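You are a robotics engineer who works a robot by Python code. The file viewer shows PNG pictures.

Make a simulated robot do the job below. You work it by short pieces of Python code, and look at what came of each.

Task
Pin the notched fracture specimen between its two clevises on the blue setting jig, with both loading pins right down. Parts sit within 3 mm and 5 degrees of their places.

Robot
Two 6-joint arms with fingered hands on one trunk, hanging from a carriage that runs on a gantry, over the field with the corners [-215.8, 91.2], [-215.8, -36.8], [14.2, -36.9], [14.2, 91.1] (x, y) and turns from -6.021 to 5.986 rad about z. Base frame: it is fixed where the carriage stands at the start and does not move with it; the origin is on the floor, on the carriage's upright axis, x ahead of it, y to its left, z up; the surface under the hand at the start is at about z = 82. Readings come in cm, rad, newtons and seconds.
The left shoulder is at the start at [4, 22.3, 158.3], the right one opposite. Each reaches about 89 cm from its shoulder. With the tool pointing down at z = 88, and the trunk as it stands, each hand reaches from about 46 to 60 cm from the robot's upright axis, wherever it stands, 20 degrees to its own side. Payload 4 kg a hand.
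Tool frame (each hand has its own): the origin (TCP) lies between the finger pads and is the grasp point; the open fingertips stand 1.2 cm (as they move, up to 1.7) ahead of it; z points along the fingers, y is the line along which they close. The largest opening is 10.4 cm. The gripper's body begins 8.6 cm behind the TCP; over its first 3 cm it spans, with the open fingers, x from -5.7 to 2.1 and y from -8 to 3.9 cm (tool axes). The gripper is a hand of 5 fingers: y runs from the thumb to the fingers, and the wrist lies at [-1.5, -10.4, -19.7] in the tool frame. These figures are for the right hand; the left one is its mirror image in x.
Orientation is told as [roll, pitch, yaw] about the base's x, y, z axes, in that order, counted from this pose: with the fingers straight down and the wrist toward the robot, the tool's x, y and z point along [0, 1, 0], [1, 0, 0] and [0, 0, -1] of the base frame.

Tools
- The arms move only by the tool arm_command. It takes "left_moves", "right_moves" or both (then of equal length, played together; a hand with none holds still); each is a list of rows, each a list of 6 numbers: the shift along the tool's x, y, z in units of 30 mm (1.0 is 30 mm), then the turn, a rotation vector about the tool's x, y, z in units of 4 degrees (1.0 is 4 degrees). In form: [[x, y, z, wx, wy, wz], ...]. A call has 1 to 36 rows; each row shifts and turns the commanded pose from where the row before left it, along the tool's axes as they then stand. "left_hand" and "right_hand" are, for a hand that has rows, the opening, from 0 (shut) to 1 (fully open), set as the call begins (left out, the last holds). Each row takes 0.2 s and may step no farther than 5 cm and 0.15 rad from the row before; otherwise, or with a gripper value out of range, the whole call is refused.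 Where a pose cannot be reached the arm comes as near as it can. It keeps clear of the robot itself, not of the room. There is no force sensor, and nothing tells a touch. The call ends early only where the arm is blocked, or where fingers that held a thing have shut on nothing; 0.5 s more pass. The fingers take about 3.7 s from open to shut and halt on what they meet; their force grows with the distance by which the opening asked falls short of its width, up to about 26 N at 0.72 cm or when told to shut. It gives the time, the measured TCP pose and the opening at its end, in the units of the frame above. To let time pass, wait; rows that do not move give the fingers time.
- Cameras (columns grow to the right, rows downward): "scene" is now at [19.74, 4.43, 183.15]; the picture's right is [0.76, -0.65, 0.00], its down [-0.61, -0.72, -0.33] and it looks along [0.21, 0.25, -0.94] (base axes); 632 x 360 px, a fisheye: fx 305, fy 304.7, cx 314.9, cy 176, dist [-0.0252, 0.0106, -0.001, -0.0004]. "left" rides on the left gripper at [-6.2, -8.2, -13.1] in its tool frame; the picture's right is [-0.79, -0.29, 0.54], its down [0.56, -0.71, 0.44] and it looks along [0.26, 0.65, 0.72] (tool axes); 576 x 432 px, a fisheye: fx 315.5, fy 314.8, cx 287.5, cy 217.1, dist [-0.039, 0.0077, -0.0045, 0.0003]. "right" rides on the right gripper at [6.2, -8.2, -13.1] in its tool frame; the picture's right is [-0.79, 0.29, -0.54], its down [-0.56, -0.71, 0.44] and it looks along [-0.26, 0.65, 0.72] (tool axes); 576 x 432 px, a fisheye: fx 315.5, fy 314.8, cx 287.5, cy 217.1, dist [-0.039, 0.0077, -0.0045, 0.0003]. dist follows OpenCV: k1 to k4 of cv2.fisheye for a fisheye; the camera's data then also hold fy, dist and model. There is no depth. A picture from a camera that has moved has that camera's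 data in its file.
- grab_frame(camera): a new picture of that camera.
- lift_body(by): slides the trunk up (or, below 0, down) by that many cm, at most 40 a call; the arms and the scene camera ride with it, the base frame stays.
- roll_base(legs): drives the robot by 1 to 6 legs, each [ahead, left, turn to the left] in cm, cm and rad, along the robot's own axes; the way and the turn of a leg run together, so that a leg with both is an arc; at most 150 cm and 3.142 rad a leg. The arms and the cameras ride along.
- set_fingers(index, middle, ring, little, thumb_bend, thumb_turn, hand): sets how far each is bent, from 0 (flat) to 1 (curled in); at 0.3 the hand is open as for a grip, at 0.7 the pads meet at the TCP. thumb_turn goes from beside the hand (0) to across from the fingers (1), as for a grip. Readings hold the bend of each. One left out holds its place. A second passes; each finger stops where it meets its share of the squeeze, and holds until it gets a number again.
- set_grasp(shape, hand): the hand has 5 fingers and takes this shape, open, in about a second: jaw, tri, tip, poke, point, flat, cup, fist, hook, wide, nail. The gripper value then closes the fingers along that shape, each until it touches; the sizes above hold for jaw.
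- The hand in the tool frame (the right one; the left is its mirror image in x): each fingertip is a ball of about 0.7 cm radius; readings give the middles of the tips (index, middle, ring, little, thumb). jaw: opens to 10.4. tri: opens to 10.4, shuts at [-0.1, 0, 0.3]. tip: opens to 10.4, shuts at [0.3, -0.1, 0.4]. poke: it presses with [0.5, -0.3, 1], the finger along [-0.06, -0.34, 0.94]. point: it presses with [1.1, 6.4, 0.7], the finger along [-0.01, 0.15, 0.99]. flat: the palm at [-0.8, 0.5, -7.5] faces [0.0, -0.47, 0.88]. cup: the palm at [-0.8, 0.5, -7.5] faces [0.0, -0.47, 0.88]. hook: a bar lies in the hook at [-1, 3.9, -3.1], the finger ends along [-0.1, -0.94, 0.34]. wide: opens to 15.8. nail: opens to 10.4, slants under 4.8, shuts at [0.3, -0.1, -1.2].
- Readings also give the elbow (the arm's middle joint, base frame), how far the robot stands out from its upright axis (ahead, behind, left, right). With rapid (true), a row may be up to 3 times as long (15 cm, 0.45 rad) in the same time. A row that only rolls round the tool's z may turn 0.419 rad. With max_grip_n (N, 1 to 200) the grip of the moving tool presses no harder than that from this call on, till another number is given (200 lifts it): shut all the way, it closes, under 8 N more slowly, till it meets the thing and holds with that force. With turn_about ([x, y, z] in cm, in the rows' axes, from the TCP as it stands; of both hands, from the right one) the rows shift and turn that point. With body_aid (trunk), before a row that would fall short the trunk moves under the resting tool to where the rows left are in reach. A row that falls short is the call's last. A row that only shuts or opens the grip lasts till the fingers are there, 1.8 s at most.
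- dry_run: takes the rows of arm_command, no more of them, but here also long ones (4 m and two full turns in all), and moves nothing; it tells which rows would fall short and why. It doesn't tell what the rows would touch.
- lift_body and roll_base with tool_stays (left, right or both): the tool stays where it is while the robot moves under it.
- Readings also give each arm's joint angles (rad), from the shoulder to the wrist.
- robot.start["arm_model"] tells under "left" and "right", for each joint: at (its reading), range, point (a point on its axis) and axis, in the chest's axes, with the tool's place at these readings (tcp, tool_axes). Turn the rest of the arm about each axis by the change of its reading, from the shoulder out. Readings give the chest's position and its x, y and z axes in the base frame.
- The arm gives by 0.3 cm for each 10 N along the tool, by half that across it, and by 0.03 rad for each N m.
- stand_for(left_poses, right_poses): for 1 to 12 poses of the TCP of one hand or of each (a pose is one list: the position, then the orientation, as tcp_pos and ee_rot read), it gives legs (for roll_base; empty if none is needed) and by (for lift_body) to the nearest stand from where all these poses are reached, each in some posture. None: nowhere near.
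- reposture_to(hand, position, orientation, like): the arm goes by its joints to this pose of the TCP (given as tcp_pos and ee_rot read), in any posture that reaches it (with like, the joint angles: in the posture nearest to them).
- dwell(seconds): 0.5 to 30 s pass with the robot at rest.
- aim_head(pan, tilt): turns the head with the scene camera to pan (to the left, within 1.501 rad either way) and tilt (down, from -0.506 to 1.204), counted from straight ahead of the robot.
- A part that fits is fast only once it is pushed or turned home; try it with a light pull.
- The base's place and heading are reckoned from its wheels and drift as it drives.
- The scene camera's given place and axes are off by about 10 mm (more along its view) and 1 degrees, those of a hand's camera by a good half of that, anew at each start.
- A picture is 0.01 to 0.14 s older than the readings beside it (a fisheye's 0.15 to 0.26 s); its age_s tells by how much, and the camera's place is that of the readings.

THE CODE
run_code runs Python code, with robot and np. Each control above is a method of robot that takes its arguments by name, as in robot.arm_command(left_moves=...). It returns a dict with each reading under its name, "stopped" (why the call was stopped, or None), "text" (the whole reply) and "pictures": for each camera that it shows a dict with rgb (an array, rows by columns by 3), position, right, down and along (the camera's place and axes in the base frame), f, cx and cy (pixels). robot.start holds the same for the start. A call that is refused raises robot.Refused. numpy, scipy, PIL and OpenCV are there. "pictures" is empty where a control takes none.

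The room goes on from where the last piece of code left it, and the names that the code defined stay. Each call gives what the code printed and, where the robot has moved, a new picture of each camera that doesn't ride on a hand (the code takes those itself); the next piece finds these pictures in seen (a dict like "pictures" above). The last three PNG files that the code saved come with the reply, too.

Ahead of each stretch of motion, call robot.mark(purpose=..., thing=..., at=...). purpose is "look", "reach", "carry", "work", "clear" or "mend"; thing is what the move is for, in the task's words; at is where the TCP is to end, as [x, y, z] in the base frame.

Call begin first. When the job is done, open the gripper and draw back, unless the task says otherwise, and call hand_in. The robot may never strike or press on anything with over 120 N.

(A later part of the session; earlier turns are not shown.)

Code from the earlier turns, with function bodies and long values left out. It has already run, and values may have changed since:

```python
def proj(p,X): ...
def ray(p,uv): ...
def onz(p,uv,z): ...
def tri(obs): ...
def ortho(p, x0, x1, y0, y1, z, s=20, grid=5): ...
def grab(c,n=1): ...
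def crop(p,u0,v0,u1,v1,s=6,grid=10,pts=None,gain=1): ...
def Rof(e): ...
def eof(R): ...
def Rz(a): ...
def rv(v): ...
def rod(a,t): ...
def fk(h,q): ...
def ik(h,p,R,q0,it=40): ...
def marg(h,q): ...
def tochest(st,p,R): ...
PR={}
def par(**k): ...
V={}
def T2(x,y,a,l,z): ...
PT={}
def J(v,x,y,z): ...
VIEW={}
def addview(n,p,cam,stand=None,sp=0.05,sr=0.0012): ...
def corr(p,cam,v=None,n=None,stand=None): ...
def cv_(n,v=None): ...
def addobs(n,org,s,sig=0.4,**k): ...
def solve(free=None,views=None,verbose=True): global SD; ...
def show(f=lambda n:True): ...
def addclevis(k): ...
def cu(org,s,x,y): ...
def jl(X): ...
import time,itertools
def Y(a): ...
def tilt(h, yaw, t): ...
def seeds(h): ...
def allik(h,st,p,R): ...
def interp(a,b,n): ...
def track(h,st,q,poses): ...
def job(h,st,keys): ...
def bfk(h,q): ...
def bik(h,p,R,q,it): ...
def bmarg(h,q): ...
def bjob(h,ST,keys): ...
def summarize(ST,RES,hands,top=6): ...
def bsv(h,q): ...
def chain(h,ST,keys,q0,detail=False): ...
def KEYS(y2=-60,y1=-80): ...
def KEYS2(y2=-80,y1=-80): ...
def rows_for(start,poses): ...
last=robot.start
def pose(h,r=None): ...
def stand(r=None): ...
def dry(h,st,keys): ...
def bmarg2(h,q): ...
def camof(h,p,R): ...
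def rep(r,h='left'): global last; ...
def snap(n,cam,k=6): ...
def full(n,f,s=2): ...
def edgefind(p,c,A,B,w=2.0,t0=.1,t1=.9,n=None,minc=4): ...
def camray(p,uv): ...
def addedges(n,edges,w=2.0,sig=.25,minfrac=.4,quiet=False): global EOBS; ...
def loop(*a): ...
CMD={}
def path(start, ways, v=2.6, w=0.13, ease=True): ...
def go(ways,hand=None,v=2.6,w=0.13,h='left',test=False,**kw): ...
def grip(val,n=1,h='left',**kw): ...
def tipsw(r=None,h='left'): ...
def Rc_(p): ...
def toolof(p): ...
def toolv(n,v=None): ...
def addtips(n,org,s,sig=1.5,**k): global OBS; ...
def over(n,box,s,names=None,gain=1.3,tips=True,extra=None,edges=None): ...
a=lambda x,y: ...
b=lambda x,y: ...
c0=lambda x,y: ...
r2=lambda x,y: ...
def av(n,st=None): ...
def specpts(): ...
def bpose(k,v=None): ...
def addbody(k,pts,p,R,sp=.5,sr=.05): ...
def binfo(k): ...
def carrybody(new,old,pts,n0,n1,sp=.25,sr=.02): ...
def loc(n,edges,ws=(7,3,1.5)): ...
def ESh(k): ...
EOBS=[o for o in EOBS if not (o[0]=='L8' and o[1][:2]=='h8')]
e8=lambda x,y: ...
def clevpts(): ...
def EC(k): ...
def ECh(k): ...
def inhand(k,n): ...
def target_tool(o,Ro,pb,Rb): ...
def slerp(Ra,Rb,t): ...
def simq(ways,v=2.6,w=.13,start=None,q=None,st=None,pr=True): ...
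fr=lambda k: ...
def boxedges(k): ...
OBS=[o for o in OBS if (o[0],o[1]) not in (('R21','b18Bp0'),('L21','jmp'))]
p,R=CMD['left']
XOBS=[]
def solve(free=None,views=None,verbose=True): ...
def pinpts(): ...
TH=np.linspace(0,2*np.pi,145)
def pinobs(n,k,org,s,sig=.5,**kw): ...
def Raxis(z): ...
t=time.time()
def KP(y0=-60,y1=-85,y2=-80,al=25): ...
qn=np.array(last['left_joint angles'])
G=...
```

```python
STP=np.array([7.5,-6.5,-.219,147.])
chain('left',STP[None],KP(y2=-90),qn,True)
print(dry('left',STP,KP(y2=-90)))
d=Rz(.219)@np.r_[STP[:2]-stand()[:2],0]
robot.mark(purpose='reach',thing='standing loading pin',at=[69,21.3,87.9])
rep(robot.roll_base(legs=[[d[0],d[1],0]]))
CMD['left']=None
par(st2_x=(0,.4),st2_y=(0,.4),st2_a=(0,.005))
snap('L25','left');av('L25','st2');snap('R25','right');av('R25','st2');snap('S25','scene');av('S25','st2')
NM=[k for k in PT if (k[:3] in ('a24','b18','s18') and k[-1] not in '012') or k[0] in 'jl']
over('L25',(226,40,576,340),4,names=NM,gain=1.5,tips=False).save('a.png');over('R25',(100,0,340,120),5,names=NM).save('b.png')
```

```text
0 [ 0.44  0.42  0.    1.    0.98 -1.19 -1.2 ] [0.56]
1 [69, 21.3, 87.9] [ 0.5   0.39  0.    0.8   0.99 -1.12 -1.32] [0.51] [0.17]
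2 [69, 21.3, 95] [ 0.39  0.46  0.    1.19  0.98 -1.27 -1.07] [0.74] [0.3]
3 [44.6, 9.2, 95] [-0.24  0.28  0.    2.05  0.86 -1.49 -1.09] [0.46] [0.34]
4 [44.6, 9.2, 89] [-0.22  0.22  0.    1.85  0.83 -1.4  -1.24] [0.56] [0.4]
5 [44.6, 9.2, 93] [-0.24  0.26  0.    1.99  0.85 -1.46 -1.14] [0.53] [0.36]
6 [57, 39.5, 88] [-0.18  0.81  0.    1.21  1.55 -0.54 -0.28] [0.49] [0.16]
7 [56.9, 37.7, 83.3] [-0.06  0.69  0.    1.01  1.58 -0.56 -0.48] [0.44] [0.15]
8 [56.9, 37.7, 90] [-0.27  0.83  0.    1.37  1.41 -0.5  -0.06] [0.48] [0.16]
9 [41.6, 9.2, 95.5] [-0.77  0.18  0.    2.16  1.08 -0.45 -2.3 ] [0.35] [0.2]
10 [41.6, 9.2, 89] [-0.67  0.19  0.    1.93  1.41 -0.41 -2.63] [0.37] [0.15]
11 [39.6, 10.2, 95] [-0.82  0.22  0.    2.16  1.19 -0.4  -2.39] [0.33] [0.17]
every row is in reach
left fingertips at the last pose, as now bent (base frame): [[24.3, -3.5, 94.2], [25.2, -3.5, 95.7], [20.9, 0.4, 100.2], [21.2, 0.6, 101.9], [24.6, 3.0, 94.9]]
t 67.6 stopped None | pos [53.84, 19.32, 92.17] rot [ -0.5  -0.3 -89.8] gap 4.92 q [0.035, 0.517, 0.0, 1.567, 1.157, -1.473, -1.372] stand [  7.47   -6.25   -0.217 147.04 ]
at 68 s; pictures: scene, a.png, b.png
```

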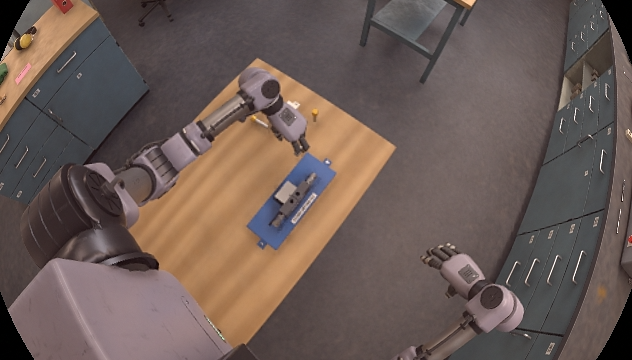

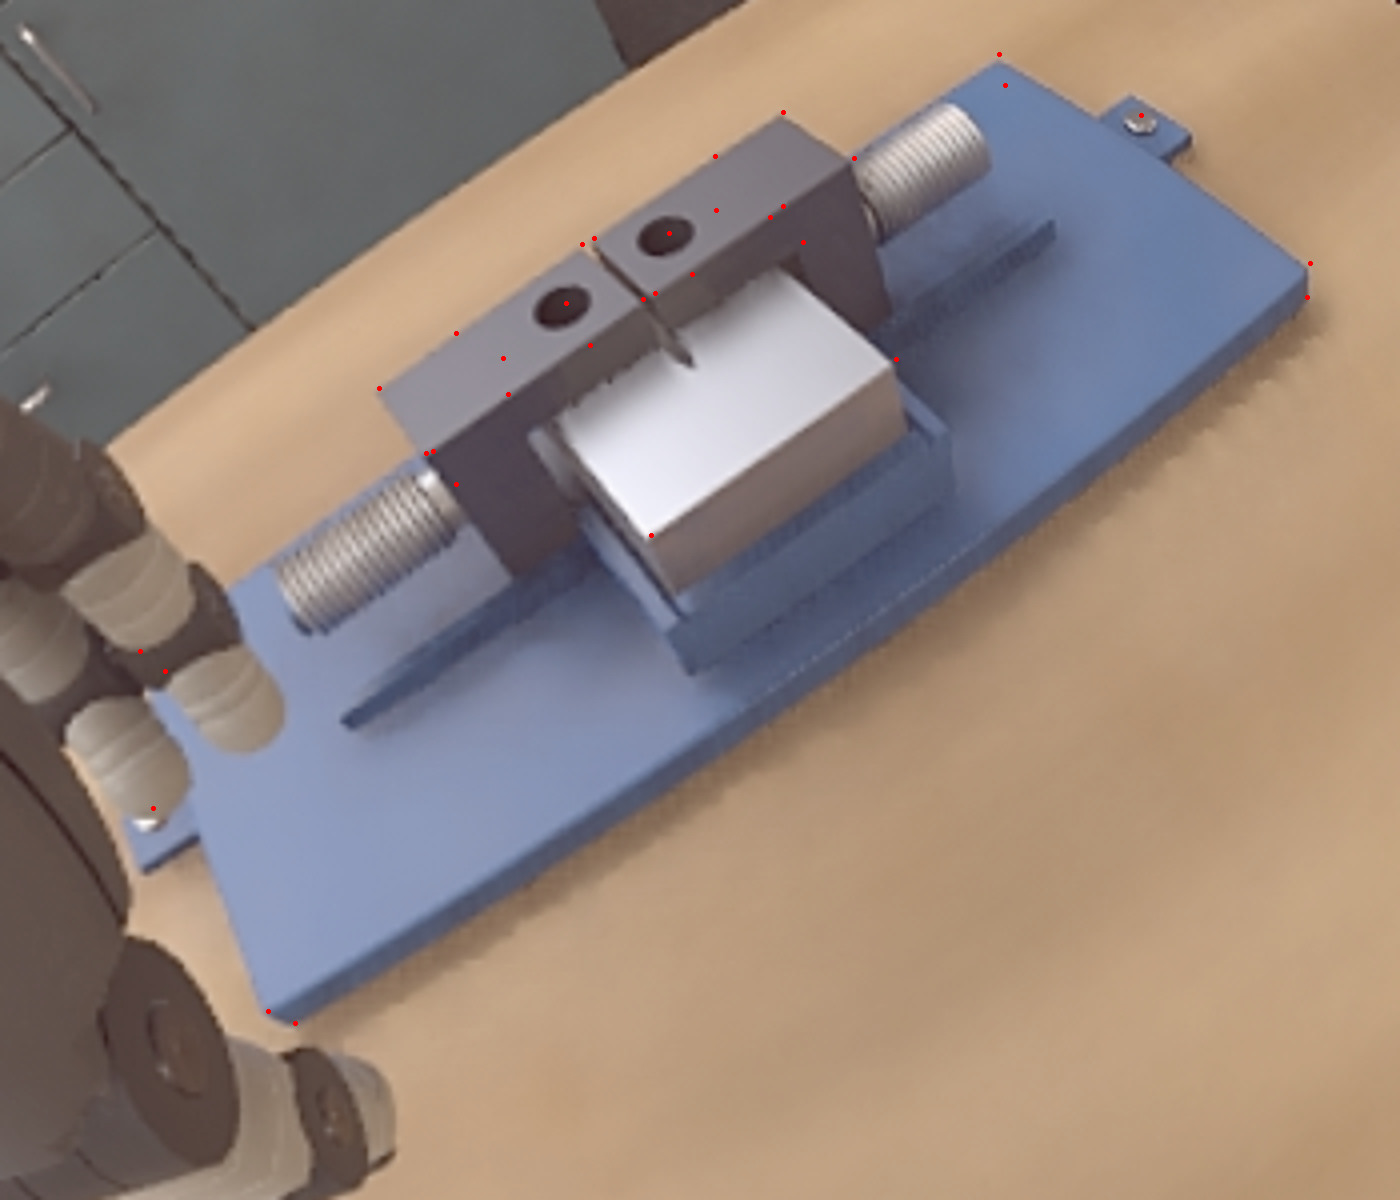

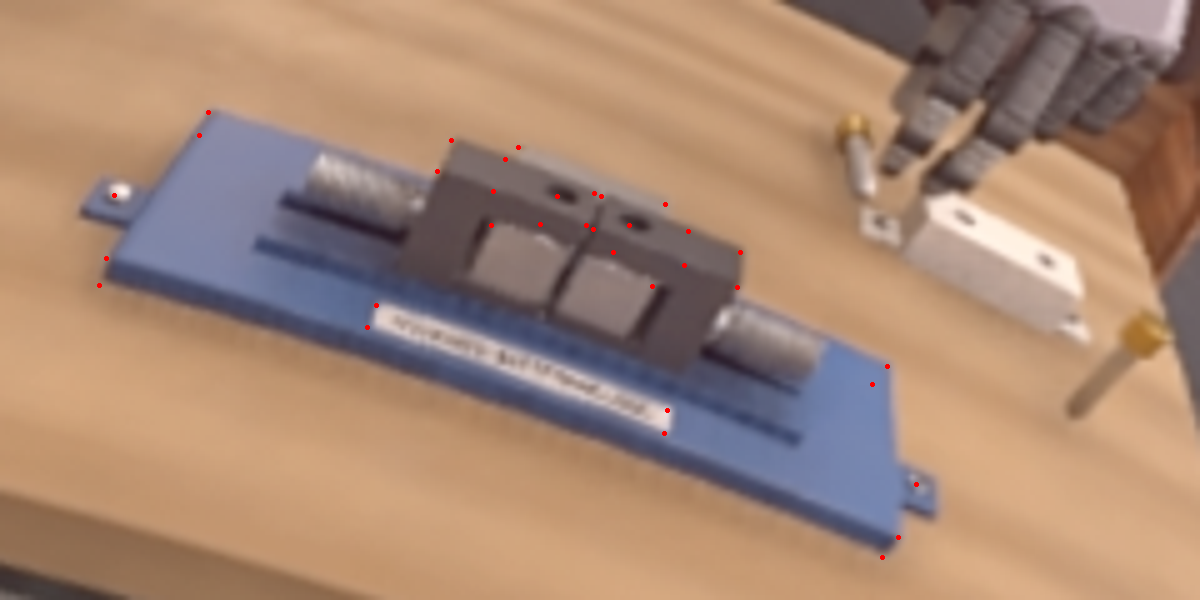

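```python
addobs('L25',(226,40),4,a24h=(666,236,.3),b18h=(562.5,307,.3),a24Bm=(781,115),a24Bp=(853,160),b18Bp=(374,393),b18Bm=(424,456),s18Bm=(647,538),s18Bp=(893,362),jmm=(999,58),jmp=(1309,266),jmp0=(1308,300,.6),jpp0=(292,1027,.6),jsm=(1140,122,.7))
addobs('R25',(100,0),5,sig=.5,a24h=(561,194,.3),b18h=(634,222,.3),jmp=(211,107),jpp=(890,364),jmm0=(102,279),jpm0=(889,553),bhm=(965,218),bhp=(1046,261),p1b=(1073,412,.8),q0M=(855,127,.7))
solve()
for k in('a24','b18','s18'):binfo(k)
show(lambda n:n[:2] in('p1','st') or n=='pL')
CMD['left']=(toolv('L25')[0],toolv('L25')[1])
g1=np.array([V['p1x'],V['p1y'],90.6]);R1=Y(-60)
go([(g1+[-2,0,.6],R1),(g1,R1)])
snap('L26','left');av('L26','st2');snap('R26','right');av('R26','st2')
over('L26',(230,170,430,350),6,names=['p1t','p1b'],gain=1.3).save('a.png');over('R26',(270,10,380,110),8,names=['p1t','p1b']).save('b.png');full('L26','c.png')
```

```text
cost 570.1 1000
bigx L0 q0shank [-0.7 -0.9 -2.8 -3.7]
a24 in jig [-1.34 -0.04  1.12] rpy [ 0.01  0.01 -0.19]
b18 in jig [ 1.37 -0.06  1.12] rpy [  -0.03   -0.   -179.46]
s18 in jig [-0.03  0.02  2.47] rpy [ 0.11  0.01 90.24]
p1x=68.958±0.079; p1y=21.303±0.061; pL=6.498±0.106; st0_x=0.092±0.108; st0_y=-0.048±0.109; st0_a=-0.000±0.002; st2_x=-0.075±0.098; st2_y=-0.003±0.104; st2_a=0.001±0.002
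t 70.2 stopped None | pos [68.91, 21.19, 90.66] rot [  0.   -0.1 -60.1] gap 4.92 q [0.436, 0.414, 0.0, 0.997, 0.976, -1.187, -1.204] stand [  7.5    -6.22   -0.217 147.03 ]
   rows 7 err [-0.05 -0.11  0.06] [-0.1  -0.06 -0.1 ] tips [[-0.83, 3.18, 0.37], [1.05, 3.23, 0.4], [2.61, -0.74, -5.62], [4.17, -0.9, -6.19], [-0.01, -3.27, 0.26]]
at 70 s; pictures: scene, a.png, b.png, c.png
```

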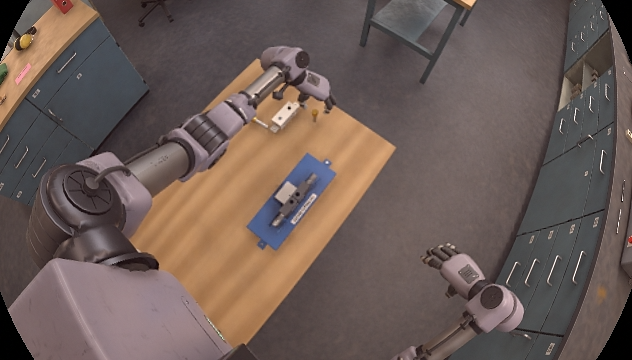

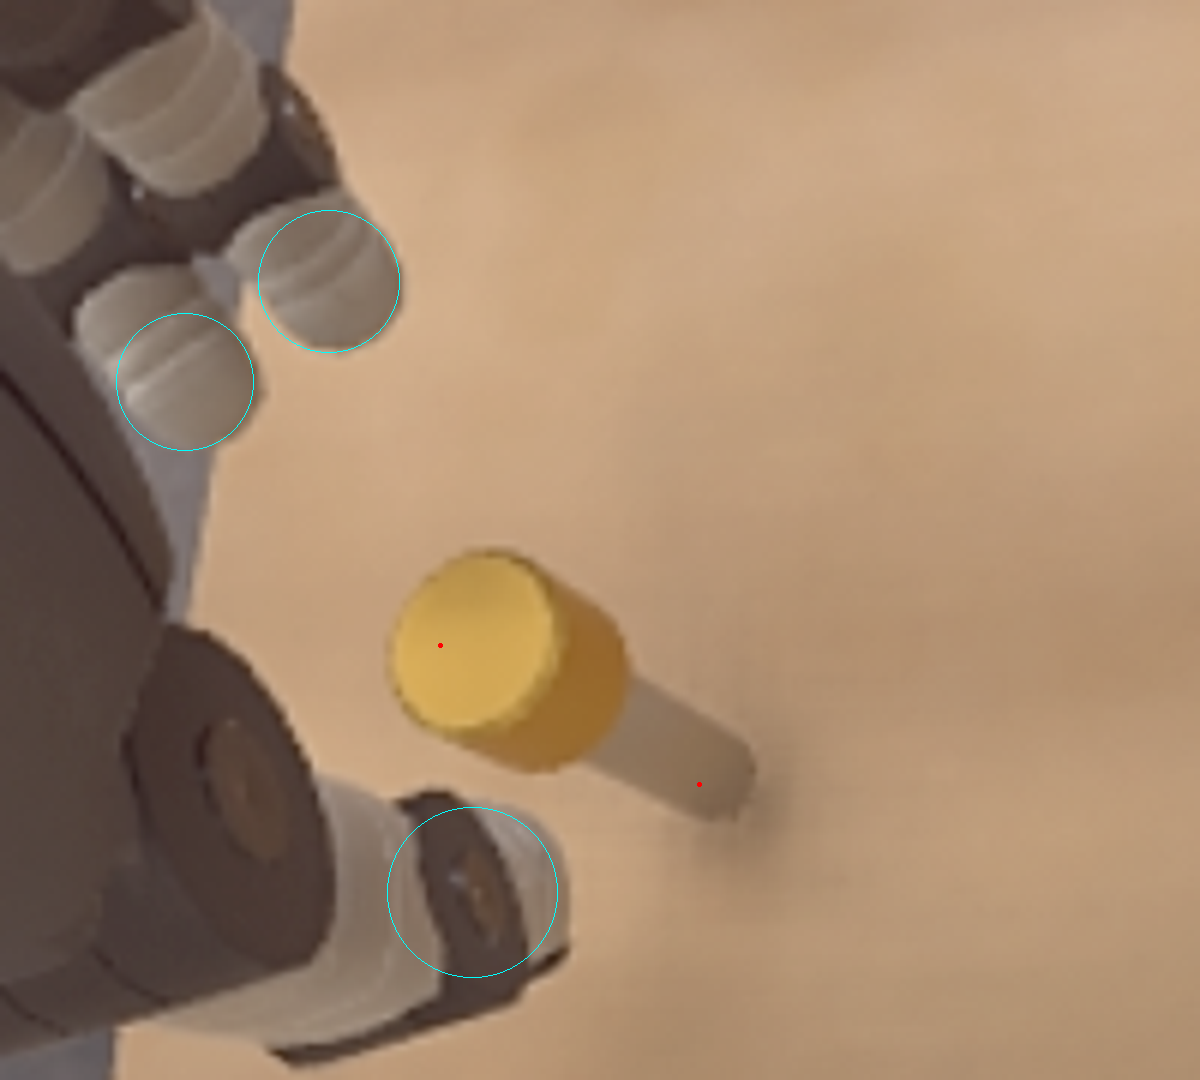

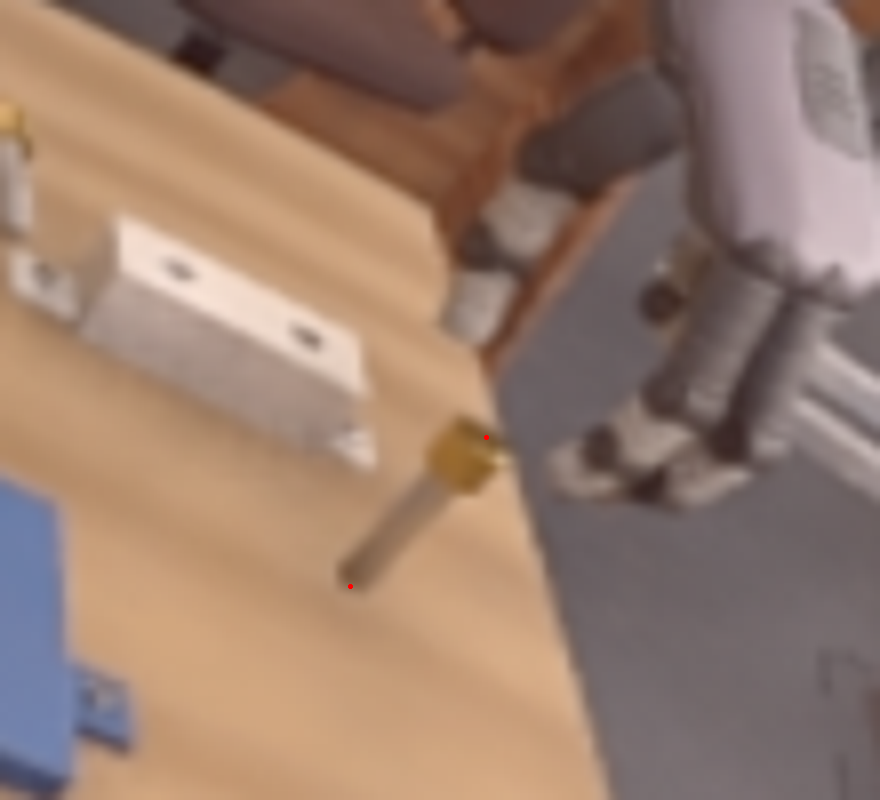

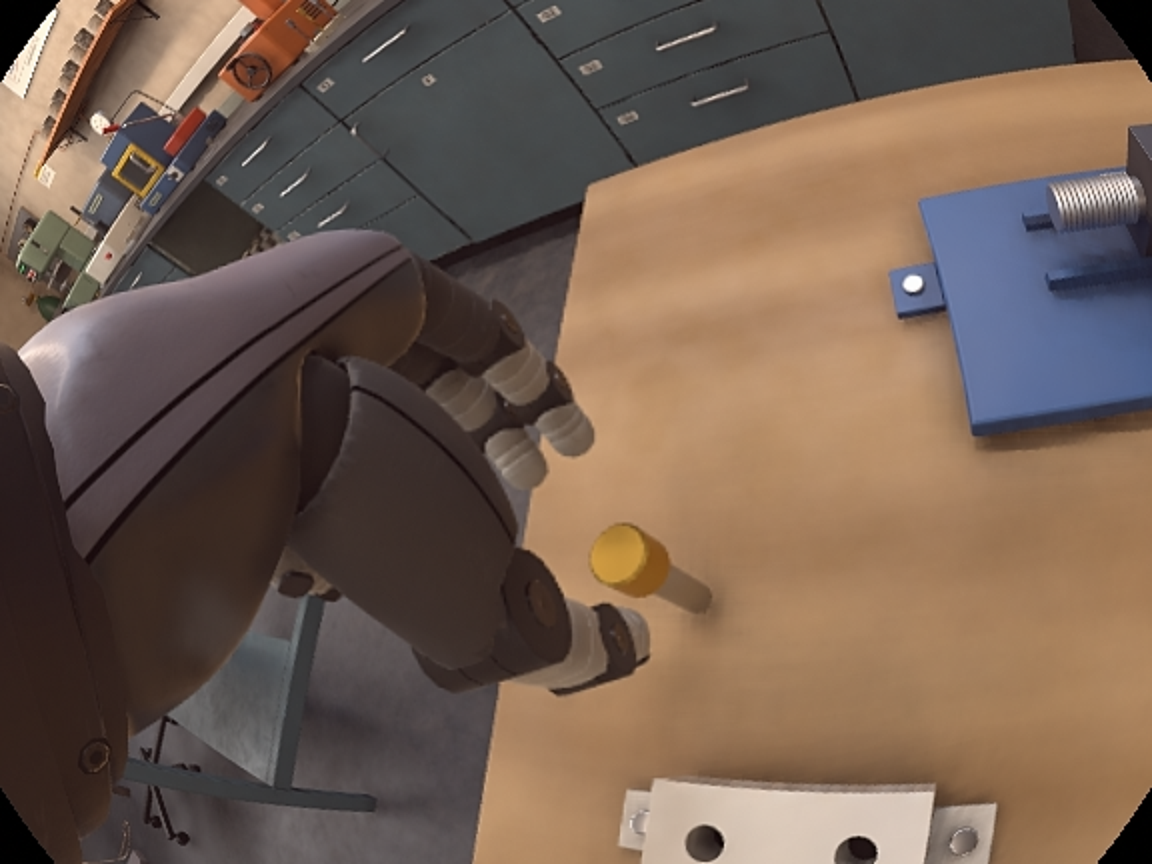

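```python
addbody('p0',pinpts(),np.array([V['p1x'],V['p1y'],V['zt']+4.75]),np.eye(3),.5,[.003,.003,.001])
XOBS.append(('L26','p0tie',lambda v,c:np.r_[(PT['p0E'](v)-PT['p1b'](v))/.02,(v['pL']-v['pS']-v['pH'])/.02]))
pinobs('L26','p0',(230,170),6,top=[(388,660),(415,590),(490,547),(412,716),(545,570)],head=[(590,605),(470,750)],under=[(630,665),(605,735),(545,773)],shank=[(660,690),(720,728),(610,772),(690,814)])
addobs('L26',(230,170),6,p0T=(473,641,.5),p0E=(724,785,1))
addobs('L26',(0,0),2,sig=.5,jpm=(919,200),jpp=(971,425),jsp=(913,284),bhp=(705,842),bpm=(653,778),bmm=(936,785))
addobs('R26',(270,10),8,sig=.5,bhm=(180,269),bhp=(307,337),p0M=(467,456),p0E=(348,586,.7),jpp=(57,503))
addtips('L26',(230,170),6,i=(332,284),m=(193,381),t=(484,888))
solve();show(lambda n:n[:2] in('p1','st') or n in('pL','pS','pH','pR','pr'))
p,R=toolv('L26');print(R.T@(PT['p0M'](V)-p),p,CMD['left'][0])
```

```text
cost 607.2 1050
big L26 bmm [-0.8  1.7]
bigx L0 q0shank [-0.5 -0.7 -2.6 -3.5]
p1x=68.981±0.057; p1y=21.305±0.054; pL=6.429±0.056; st0_x=0.109±0.106; st0_y=-0.047±0.108; st0_a=-0.000±0.002; pR=0.980±0.012; pH=1.586±0.040; pr=0.571±0.012; pS=4.840±0.056; st2_x=0.019±0.077; st2_y=0.070±0.083; st2_a=-0.001±0.002
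[-0.02692504  0.03211516  3.22801635] [68.97788963 21.33739806 90.73599108] [68.95822122 21.30277294 90.6       ]
at 70 s; pictures: none, as the robot has not moved
```

```python
p,R=CMD['left'];g1=p+R@np.array([-.13,.08,2.8])
go([(g1,R)],v=.9)
snap('L27','left');av('L27','st2')
grip(0.0,max_grip_n=10)
if last['left_finger_gap']>1.9: grip(0.0,n=2)
snap('L28','left');av('L28','st2');snap('R28','right');av('R28','st2')
over('L27',(230,170,400,320),5,names=[],gain=1.3).save('a.png');over('L28',(230,170,400,320),6,names=[],gain=1.3).save('b.png');over('R28',(290,20,370,100),9,names=[]).save('c.png')
```

```text
t 71.4 stopped None | pos [68.86, 20.99, 87.9] rot [  0.   -0.1 -60. ] gap 4.92 q [0.492, 0.387, 0.0, 0.827, 0.984, -1.124, -1.309] stand [  7.51   -6.22   -0.217 147.03 ]
   rows 5 err [-0.03 -0.18  0.1 ] [-0.1  -0.06 -0.05] tips [[-0.83, 3.18, 0.37], [1.05, 3.23, 0.4], [2.61, -0.74, -5.62], [4.17, -0.9, -6.19], [-0.01, -3.27, 0.26]]
t 73.7 stopped None | pos [68.86, 21.0, 87.9] rot [  0.    0.1 -60.2] gap 1.08 q [0.492, 0.387, 0.0, 0.829, 0.984, -1.124, -1.307] stand [  7.5    -6.22   -0.217 147.03 ]
   tips [[-0.61, 0.9, 0.36], [1.05, 1.21, 0.4], [2.58, -0.66, -6.13], [4.18, -0.94, -6.56], [0.06, -1.72, 0.29]] bend [0.68, 0.66, 0.99, 0.99, 0.63, 1.0]
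at 74 s; pictures: scene, a.png, b.png, c.png
```

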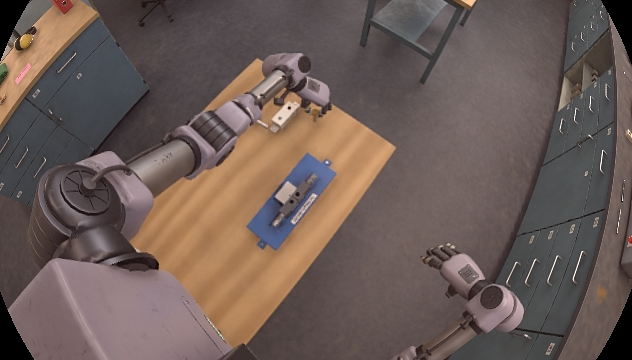

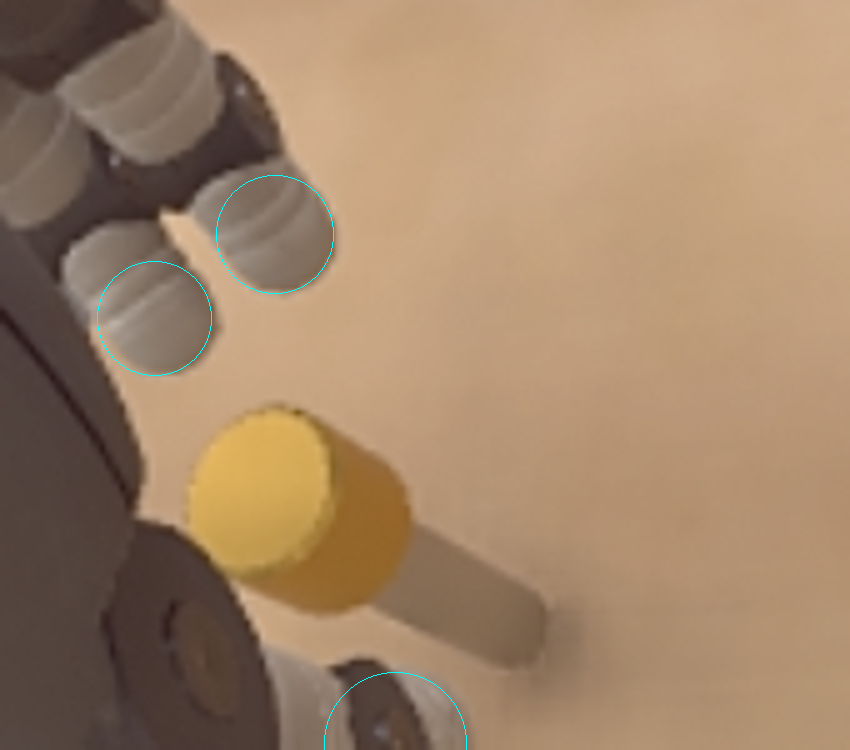

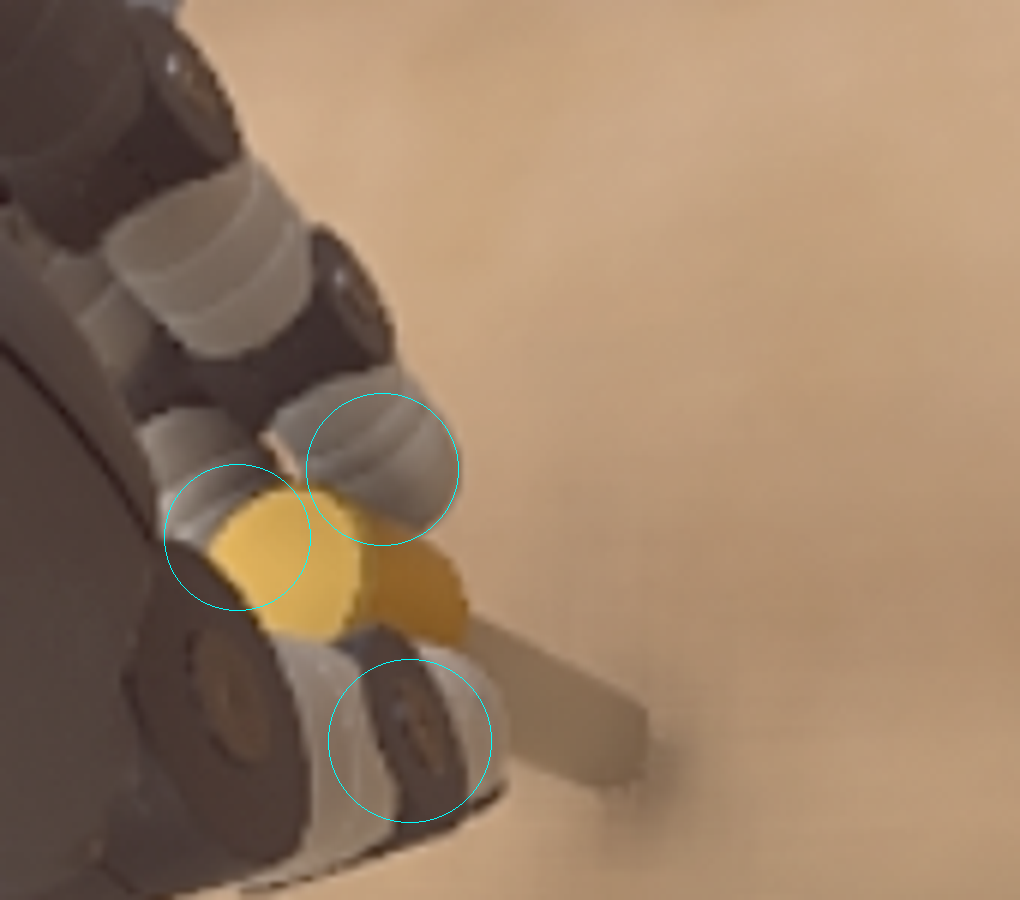

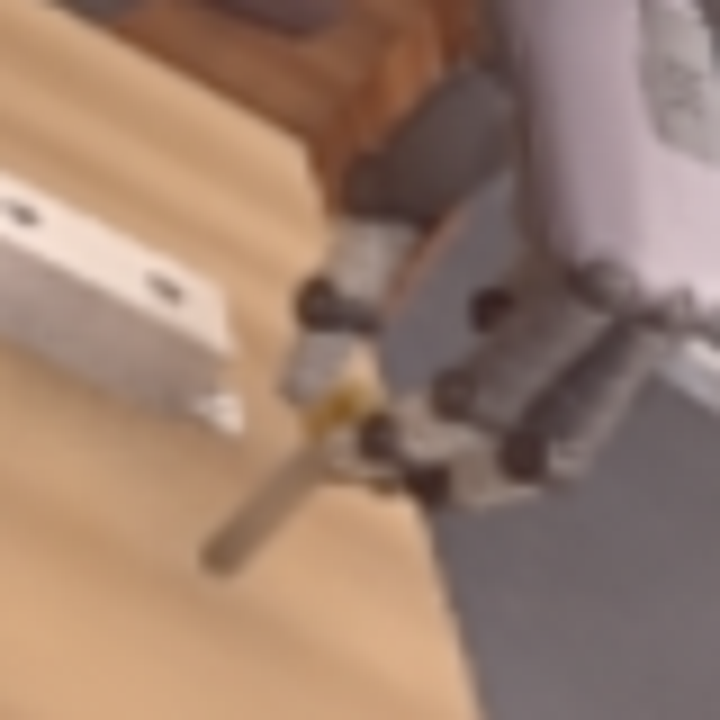

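```python
hB=PT['b18h'](V);hA=PT['a24h'](V);print(hB,hA)
p,R=CMD['left'];RT=Y(-85)
pT=hB+[0,0,1.0]-RT@np.array([.1,0,6.05])-[0,.05,.1]
robot.mark(purpose='carry',thing='first loading pin',at=(hB+[0,0,1.3]).tolist())
W=[(p+[0,0,2],R),(p+[-5,-2.5,6.5],slerp(R,RT,.2)),(pT+[1.5,.7,.7],RT),(pT,RT)]
simq(W);go(W,v=2.2)
snap('L29','left');av('L29','st2');snap('R29','right');av('R29','st2')
over('L29',(200,200,440,420),6,names=NM,gain=1.4,tips=False).save('a.png');over('R29',(185,0,275,75),11,names=[],gain=1.4).save('b.png')
```

```text
[44.5812962  9.0994174 88.0639818] [41.87116551  9.13627609 88.07135159]
n 13 maxerr 0.0001 maxstep 0.20 minsv 0.180 marg 0.46 q [-0.24  0.26  0.    2.05  0.84 -1.51 -1.1 ]
t 77.4 stopped None | pos [44.39, 8.9, 95.24] rot [  0.2   0.1 -84.9] gap 0.98 q [-0.241, 0.258, 0.0, 2.061, 0.836, -1.508, -1.089] stand [  7.51   -6.22   -0.217 147.03 ]
   rows 16 err [-0.09 -0.14  0.23] [ 0.08 -0.22  0.09] tips [[-0.58, 0.92, 0.38], [1.05, 1.21, 0.4], [2.75, -0.45, -6.59], [4.33, -0.77, -7.02], [0.0, -1.63, 0.26]]
at 77 s; pictures: scene, a.png, b.png
```

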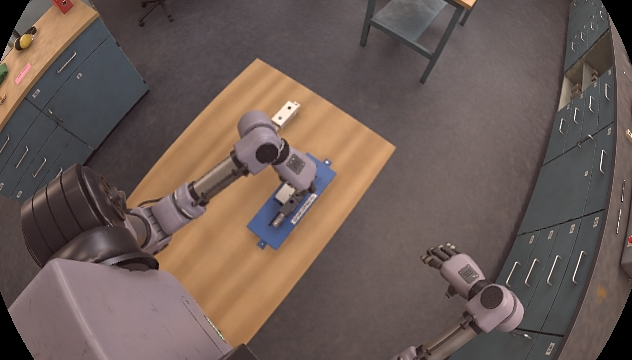

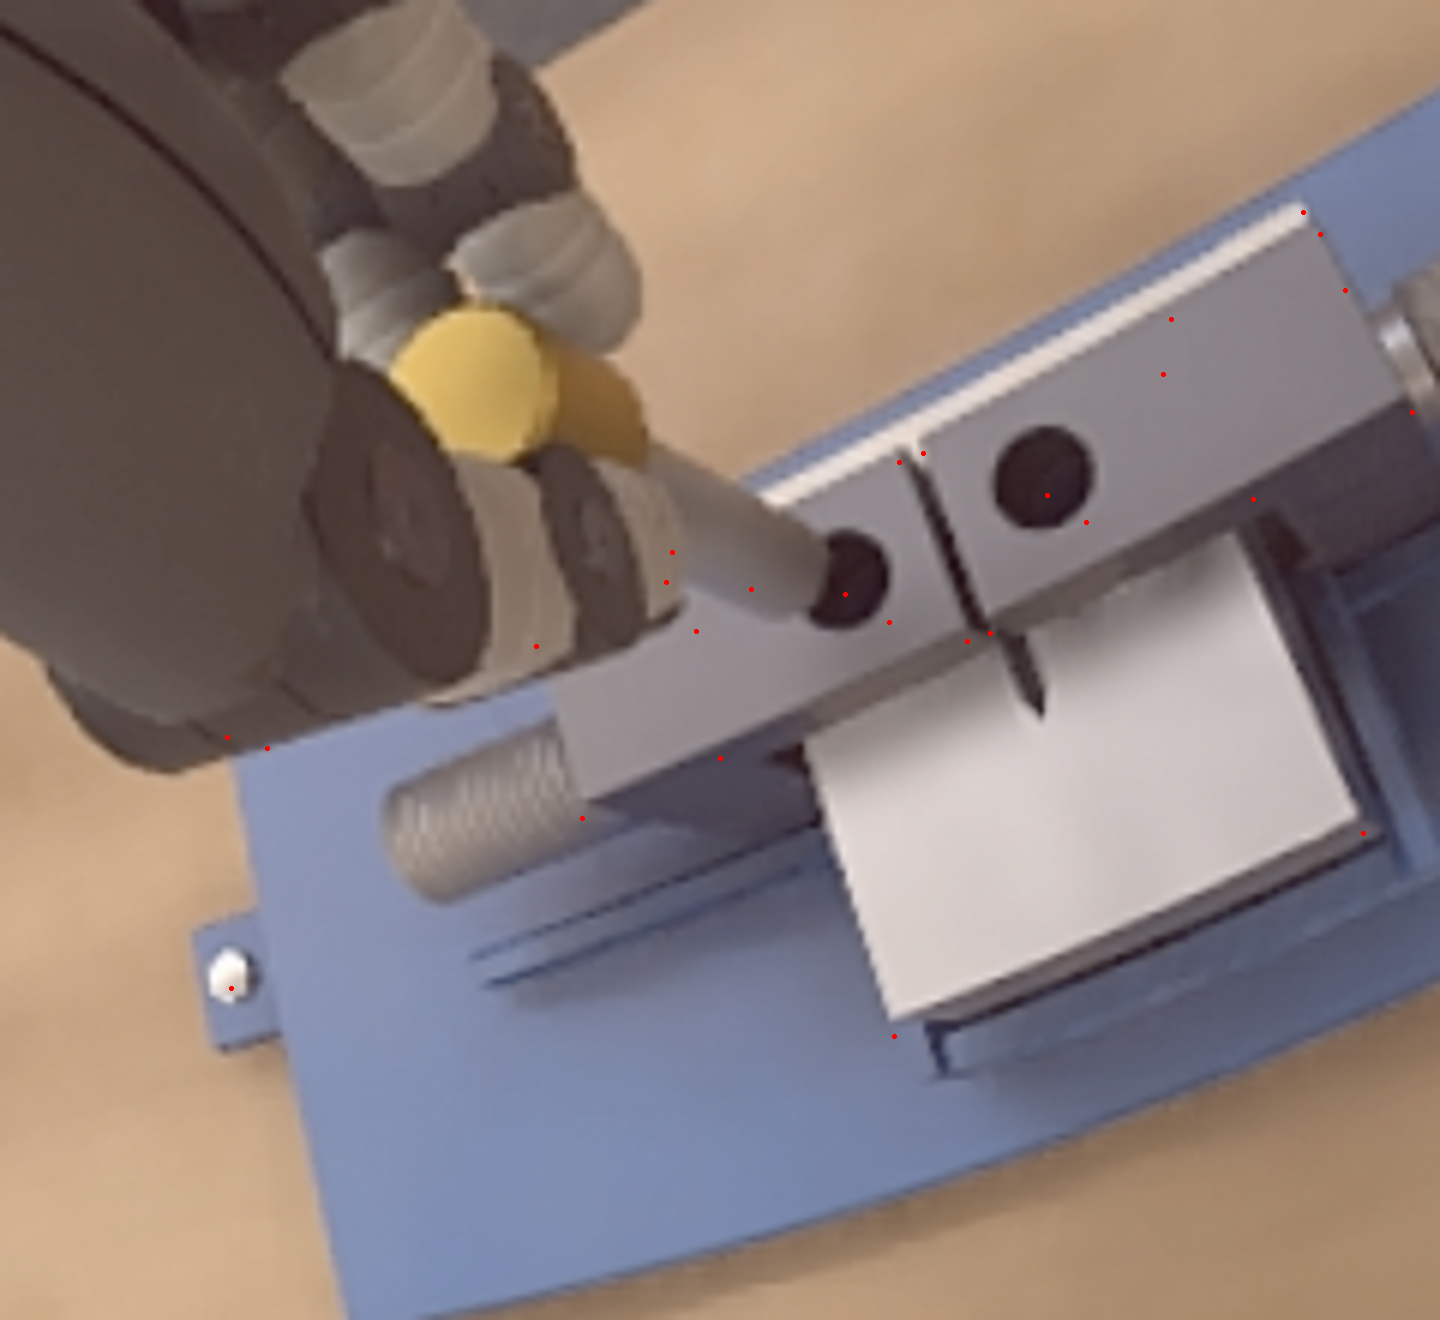

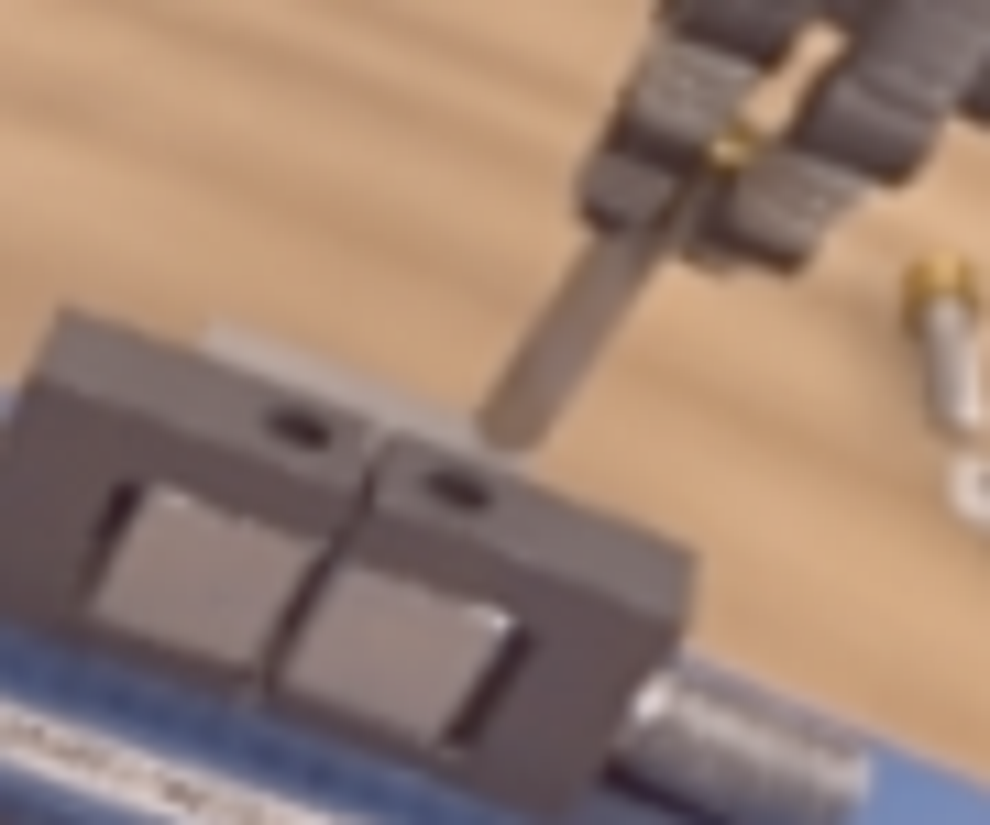

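```python
def pinedges(n,k,t0=.1,t1=.88,w=2.5,sig=.3,sides=(1,-1),kind='shank'):
    global XOBS
    c=cv_(n);p,R=bpose(k);a=R[:,2];u=c['position']-p;u-=a*(u@a);dist=np.linalg.norm(u);u/=dist;s=np.cross(a,u);r=V['pr' if kind=='shank' else 'pR'];pts=[];out=[]
    for j,sg in enumerate(sides):
        o=p+r*(u*r/dist+sg*s*np.sqrt(1-(r/dist)**2));T0=t0[j] if isinstance(t0,tuple) else t0
        e=edgefind(VIEW[n][0],c,o,o-a*V['pS'] if kind=='shank' else o+a*V['pH'],w,T0,t1,minc=2)
        out.append(None if e is None else (e[1].round(1),round(e[2],2)))
        if e is not None: pts+=[tuple(q+.5) for q in e[0]]
    print(n,k,kind,out)
    if pts: XOBS=[o for o in XOBS if o[:2]!=(n,k+kind)];pinobs(n,k,(0,0),1,sig,**{kind:pts})
def pinfo(k,hole):
    p,R=bpose(k);a=R[:,2];h=PT[hole](V);print(k,'tip-hole',(PT[k+'E'](V)-h).round(2),'headmid-hole',(PT[k+'M'](V)-h).round(2),'lean deg x,y',np.degrees(a[:2]).round(1),'sd',[round(SD.get(k+'.'+c,0),3) for c in 'xyzab'])
addobs('L29',(200,200),6,a24h=(1043,477,.25),b18h=(842,579,.5),a24Bp=(1407,397),s18Bm=(891,1023),s18Bp=(1361,817),jsp=(230,976),b18Bm=(586,802,.8),lmm=(1299,200))
addobs('R29',(185,0),11,sig=.5,a24h=(299,427,.25),b18h=(459,489,.25),a24Bp=(63,303),b18Bm=(699,553))
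addedges('R29',[('jmp','jpp',.03,.25),('jmm0','jpm0'),('jpp','jpm',.05,.5)],w=3,sig=.4)
addbody('p29',pinpts(),hB+[0,0,6],np.eye(3),.4,.05)
pinobs('L29','p29',(200,200),6,top=[(395,365),(430,323),(480,305),(525,318)],under=[(625,385),(645,425),(645,455)],shank=[(680,456),(790,513),(700,585),(765,615)])
addobs('L29',(200,200),6,p29E=(797,585,1))
addobs('R29',(185,0),11,p29E=(503,441,.7))
pinobs('R29','p29',(185,0),11,shank=[(583,250),(490,395),(640,285),(553,420)])
fr=lambda k:k[:4] in('L29_','R29_','p29.')
solve(fr,['L29','R29']);pinfo('p29','b18h')
pinedges('L29','p29',t0=(.3,.55));pinedges('R29','p29',t0=.2)
solve();pinfo('p29','b18h')
p,R=toolv('L29');print(R.T@(PT['p29M'](V)-p),R.T@(PT['p29E'](V)-p))
def pinwire(k):
    p,R=bpose(k);E=[]
    for r,z in((V['pR'],V['pH']),(V['pR'],0),(V['pr'],-V['pS']+.4),(V['pt'],-V['pS'])):
        q=p+np.c_[r*np.cos(TH[::6]),r*np.sin(TH[::6]),TH[::6]*0+z]@R.T;E+=list(zip(q[:-1],q[1:]))
    return E
over('L29',(250,230,370,320),10,names=['b18h','p29E'],gain=1.4,tips=False,edges=pinwire('p29')).save('a.png');over('R29',(205,0,265,55),14,names=['b18h','a24h','p29E'],gain=1.4,edges=pinwire('p29')).save('b.png')
```

```text
R29 jmp-jpp:[-0.8 -0.6] jmm0-jpm0:[-0.9 -0.7] jpp-jpm:[-0.4 -0.1]
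cost 24.8 49
p29 tip-hole [0.17 0.11 1.  ] headmid-hole [0.34 0.03 6.63] lean deg x,y [ 1.8 -0.7] sd [np.float64(0.037), np.float64(0.053), np.float64(0.082), np.float64(0.012), np.float64(0.009)]
L29 p29 shank [(array([-0.4,  0.1]), np.float64(0.88)), (array([0.4, 0.5]), np.float64(0.78))]
R29 p29 shank [(array([ 0.2, -0.1]), np.float64(1.0)), (array([-0.1, -0.2]), np.float64(1.0))]
cost 626.9 1099
big L26 bmm [-0.7  1.7]
bigx L0 q0shank [-0.6 -0.8 -2.7 -3.6]
p29 tip-hole [0.18 0.13 1.  ] headmid-hole [0.33 0.02 6.64] lean deg x,y [ 1.5 -1.1] sd [np.float64(0.041), np.float64(0.054), np.float64(0.088), np.float64(0.012), np.float64(0.009)]
[ 0.3943755  -0.1180864   0.38499001] [ 0.22174735 -0.22575327  6.02565234]
at 77 s; pictures: a.png, b.png
```

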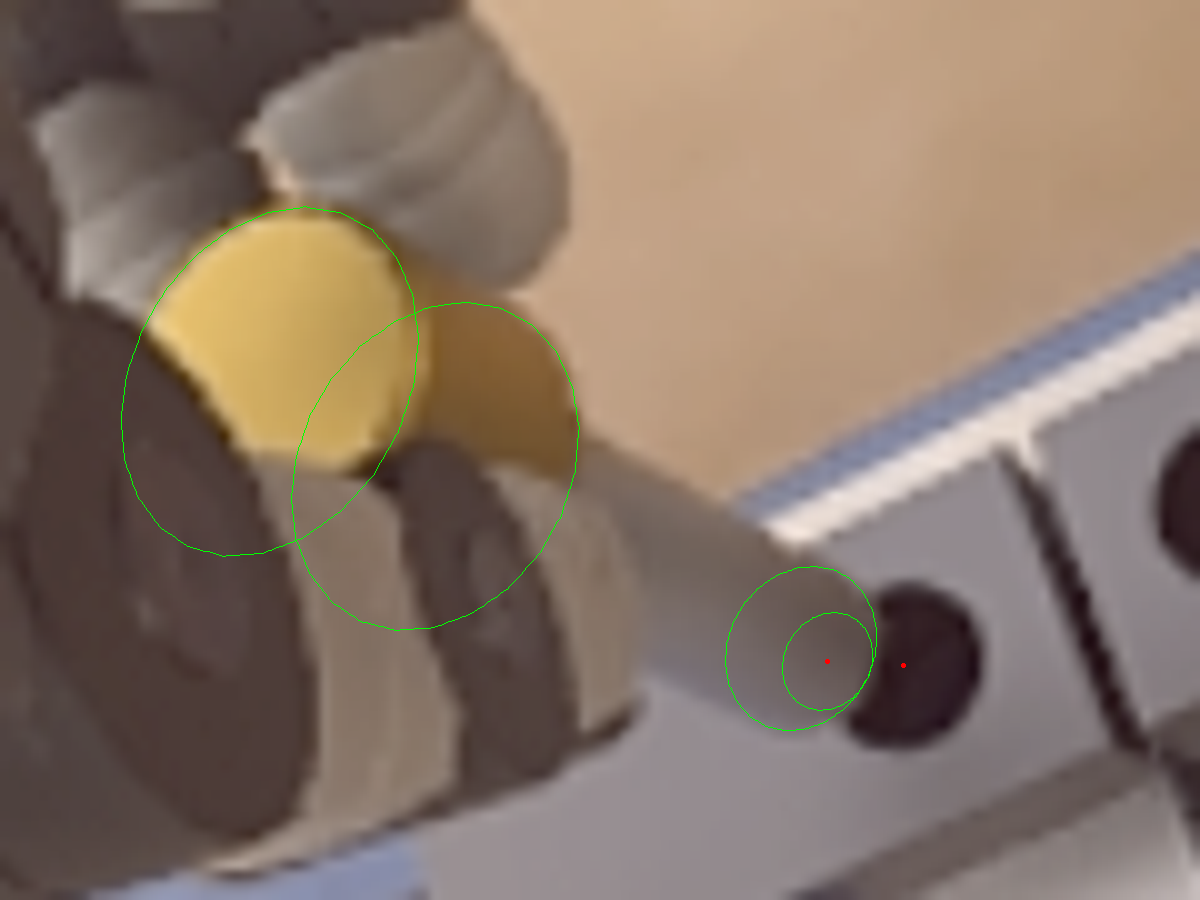

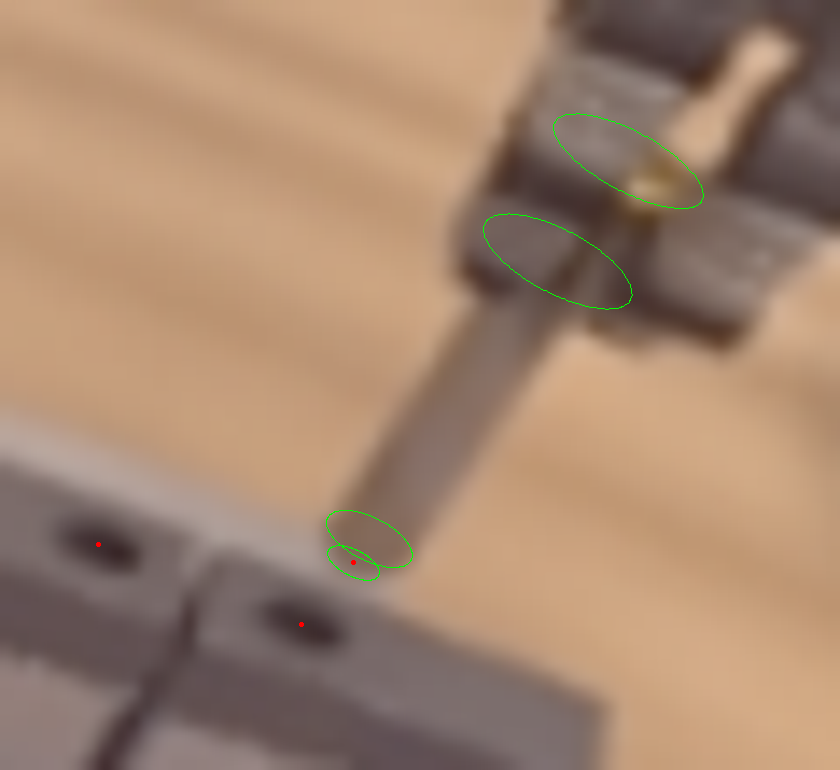

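```python
def align(k,n,hole,dz):
    pt_,Rt=toolv(n);a=bpose(k)[1][:,2];T=Raxis(a).T;E=PT[k+'E'](V)
    pn=PT[hole](V)+[0,0,dz]+T@(pt_-E);p,R=CMD['left'];return p+pn-pt_,T@R
pa,Ra=align('p29','L29','b18h',0)
pa=pa+[0,.02,0]
robot.mark(purpose='work',thing='first loading pin',at=(pa-[0,0,4.8]).tolist())
go([(pa+[0,0,.6],Ra),(pa+[0,0,-.9],Ra)],v=.3,w=.02)
snap('L30','left');av('L30','st2');snap('R30','right');av('R30','st2')
EP=[('s18Bp','s18Fp',.05,.5),('s18Bp','s18Bm'),('s18Bm','s18Fm',.05,.5),('a24Bp','a24Fp'),('jmp','jpp',.3,.9),('jmm','jpm',.05,.4)]
loc('L30',EP)
carrybody('p30','p29',pinpts(),'L29','L30',.1,.02);pinfo('p30','b18h')
over('L30',(250,230,400,340),8,names=['b18h','a24h','p30E'],gain=1.4,tips=False,edges=pinwire('p30')).save('a.png');over('R30',(185,0,275,75),10,names=[],gain=1.4).save('b.png')
```

```text
t 79.3 stopped None | pos [44.08, 9.02, 93.15] rot [  1.3  -1.1 -84.9] gap 0.98 q [-0.265, 0.255, 0.0, 2.018, 0.845, -1.438, -1.15] stand [  7.51   -6.23   -0.217 147.03 ]
   rows 8 err [-0.06 -0.03  0.04] [0.1 0.1 0.1] tips [[-0.58, 0.92, 0.38], [1.05, 1.21, 0.4], [2.75, -0.45, -6.59], [4.33, -0.77, -7.02], [0.0, -1.63, 0.26]]
L30 s18Bp-s18Fp:[-0.1 -0.1] s18Bp-s18Bm:[0.1 0.1] s18Bm-s18Fm:[0.1 0.2] a24Bp-a24Fp:[ 0.  -0.2] jmp-jpp:[-1.   0.4] jmm-jpm:[-0.   0.2]
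p30 tip-hole [-0.12  0.06 -0.8 ] headmid-hole [-0.09  0.06  4.84] lean deg x,y [0.3 0. ] sd [0, 0, 0, 0, 0]
at 79 s; pictures: scene, a.png, b.png
```

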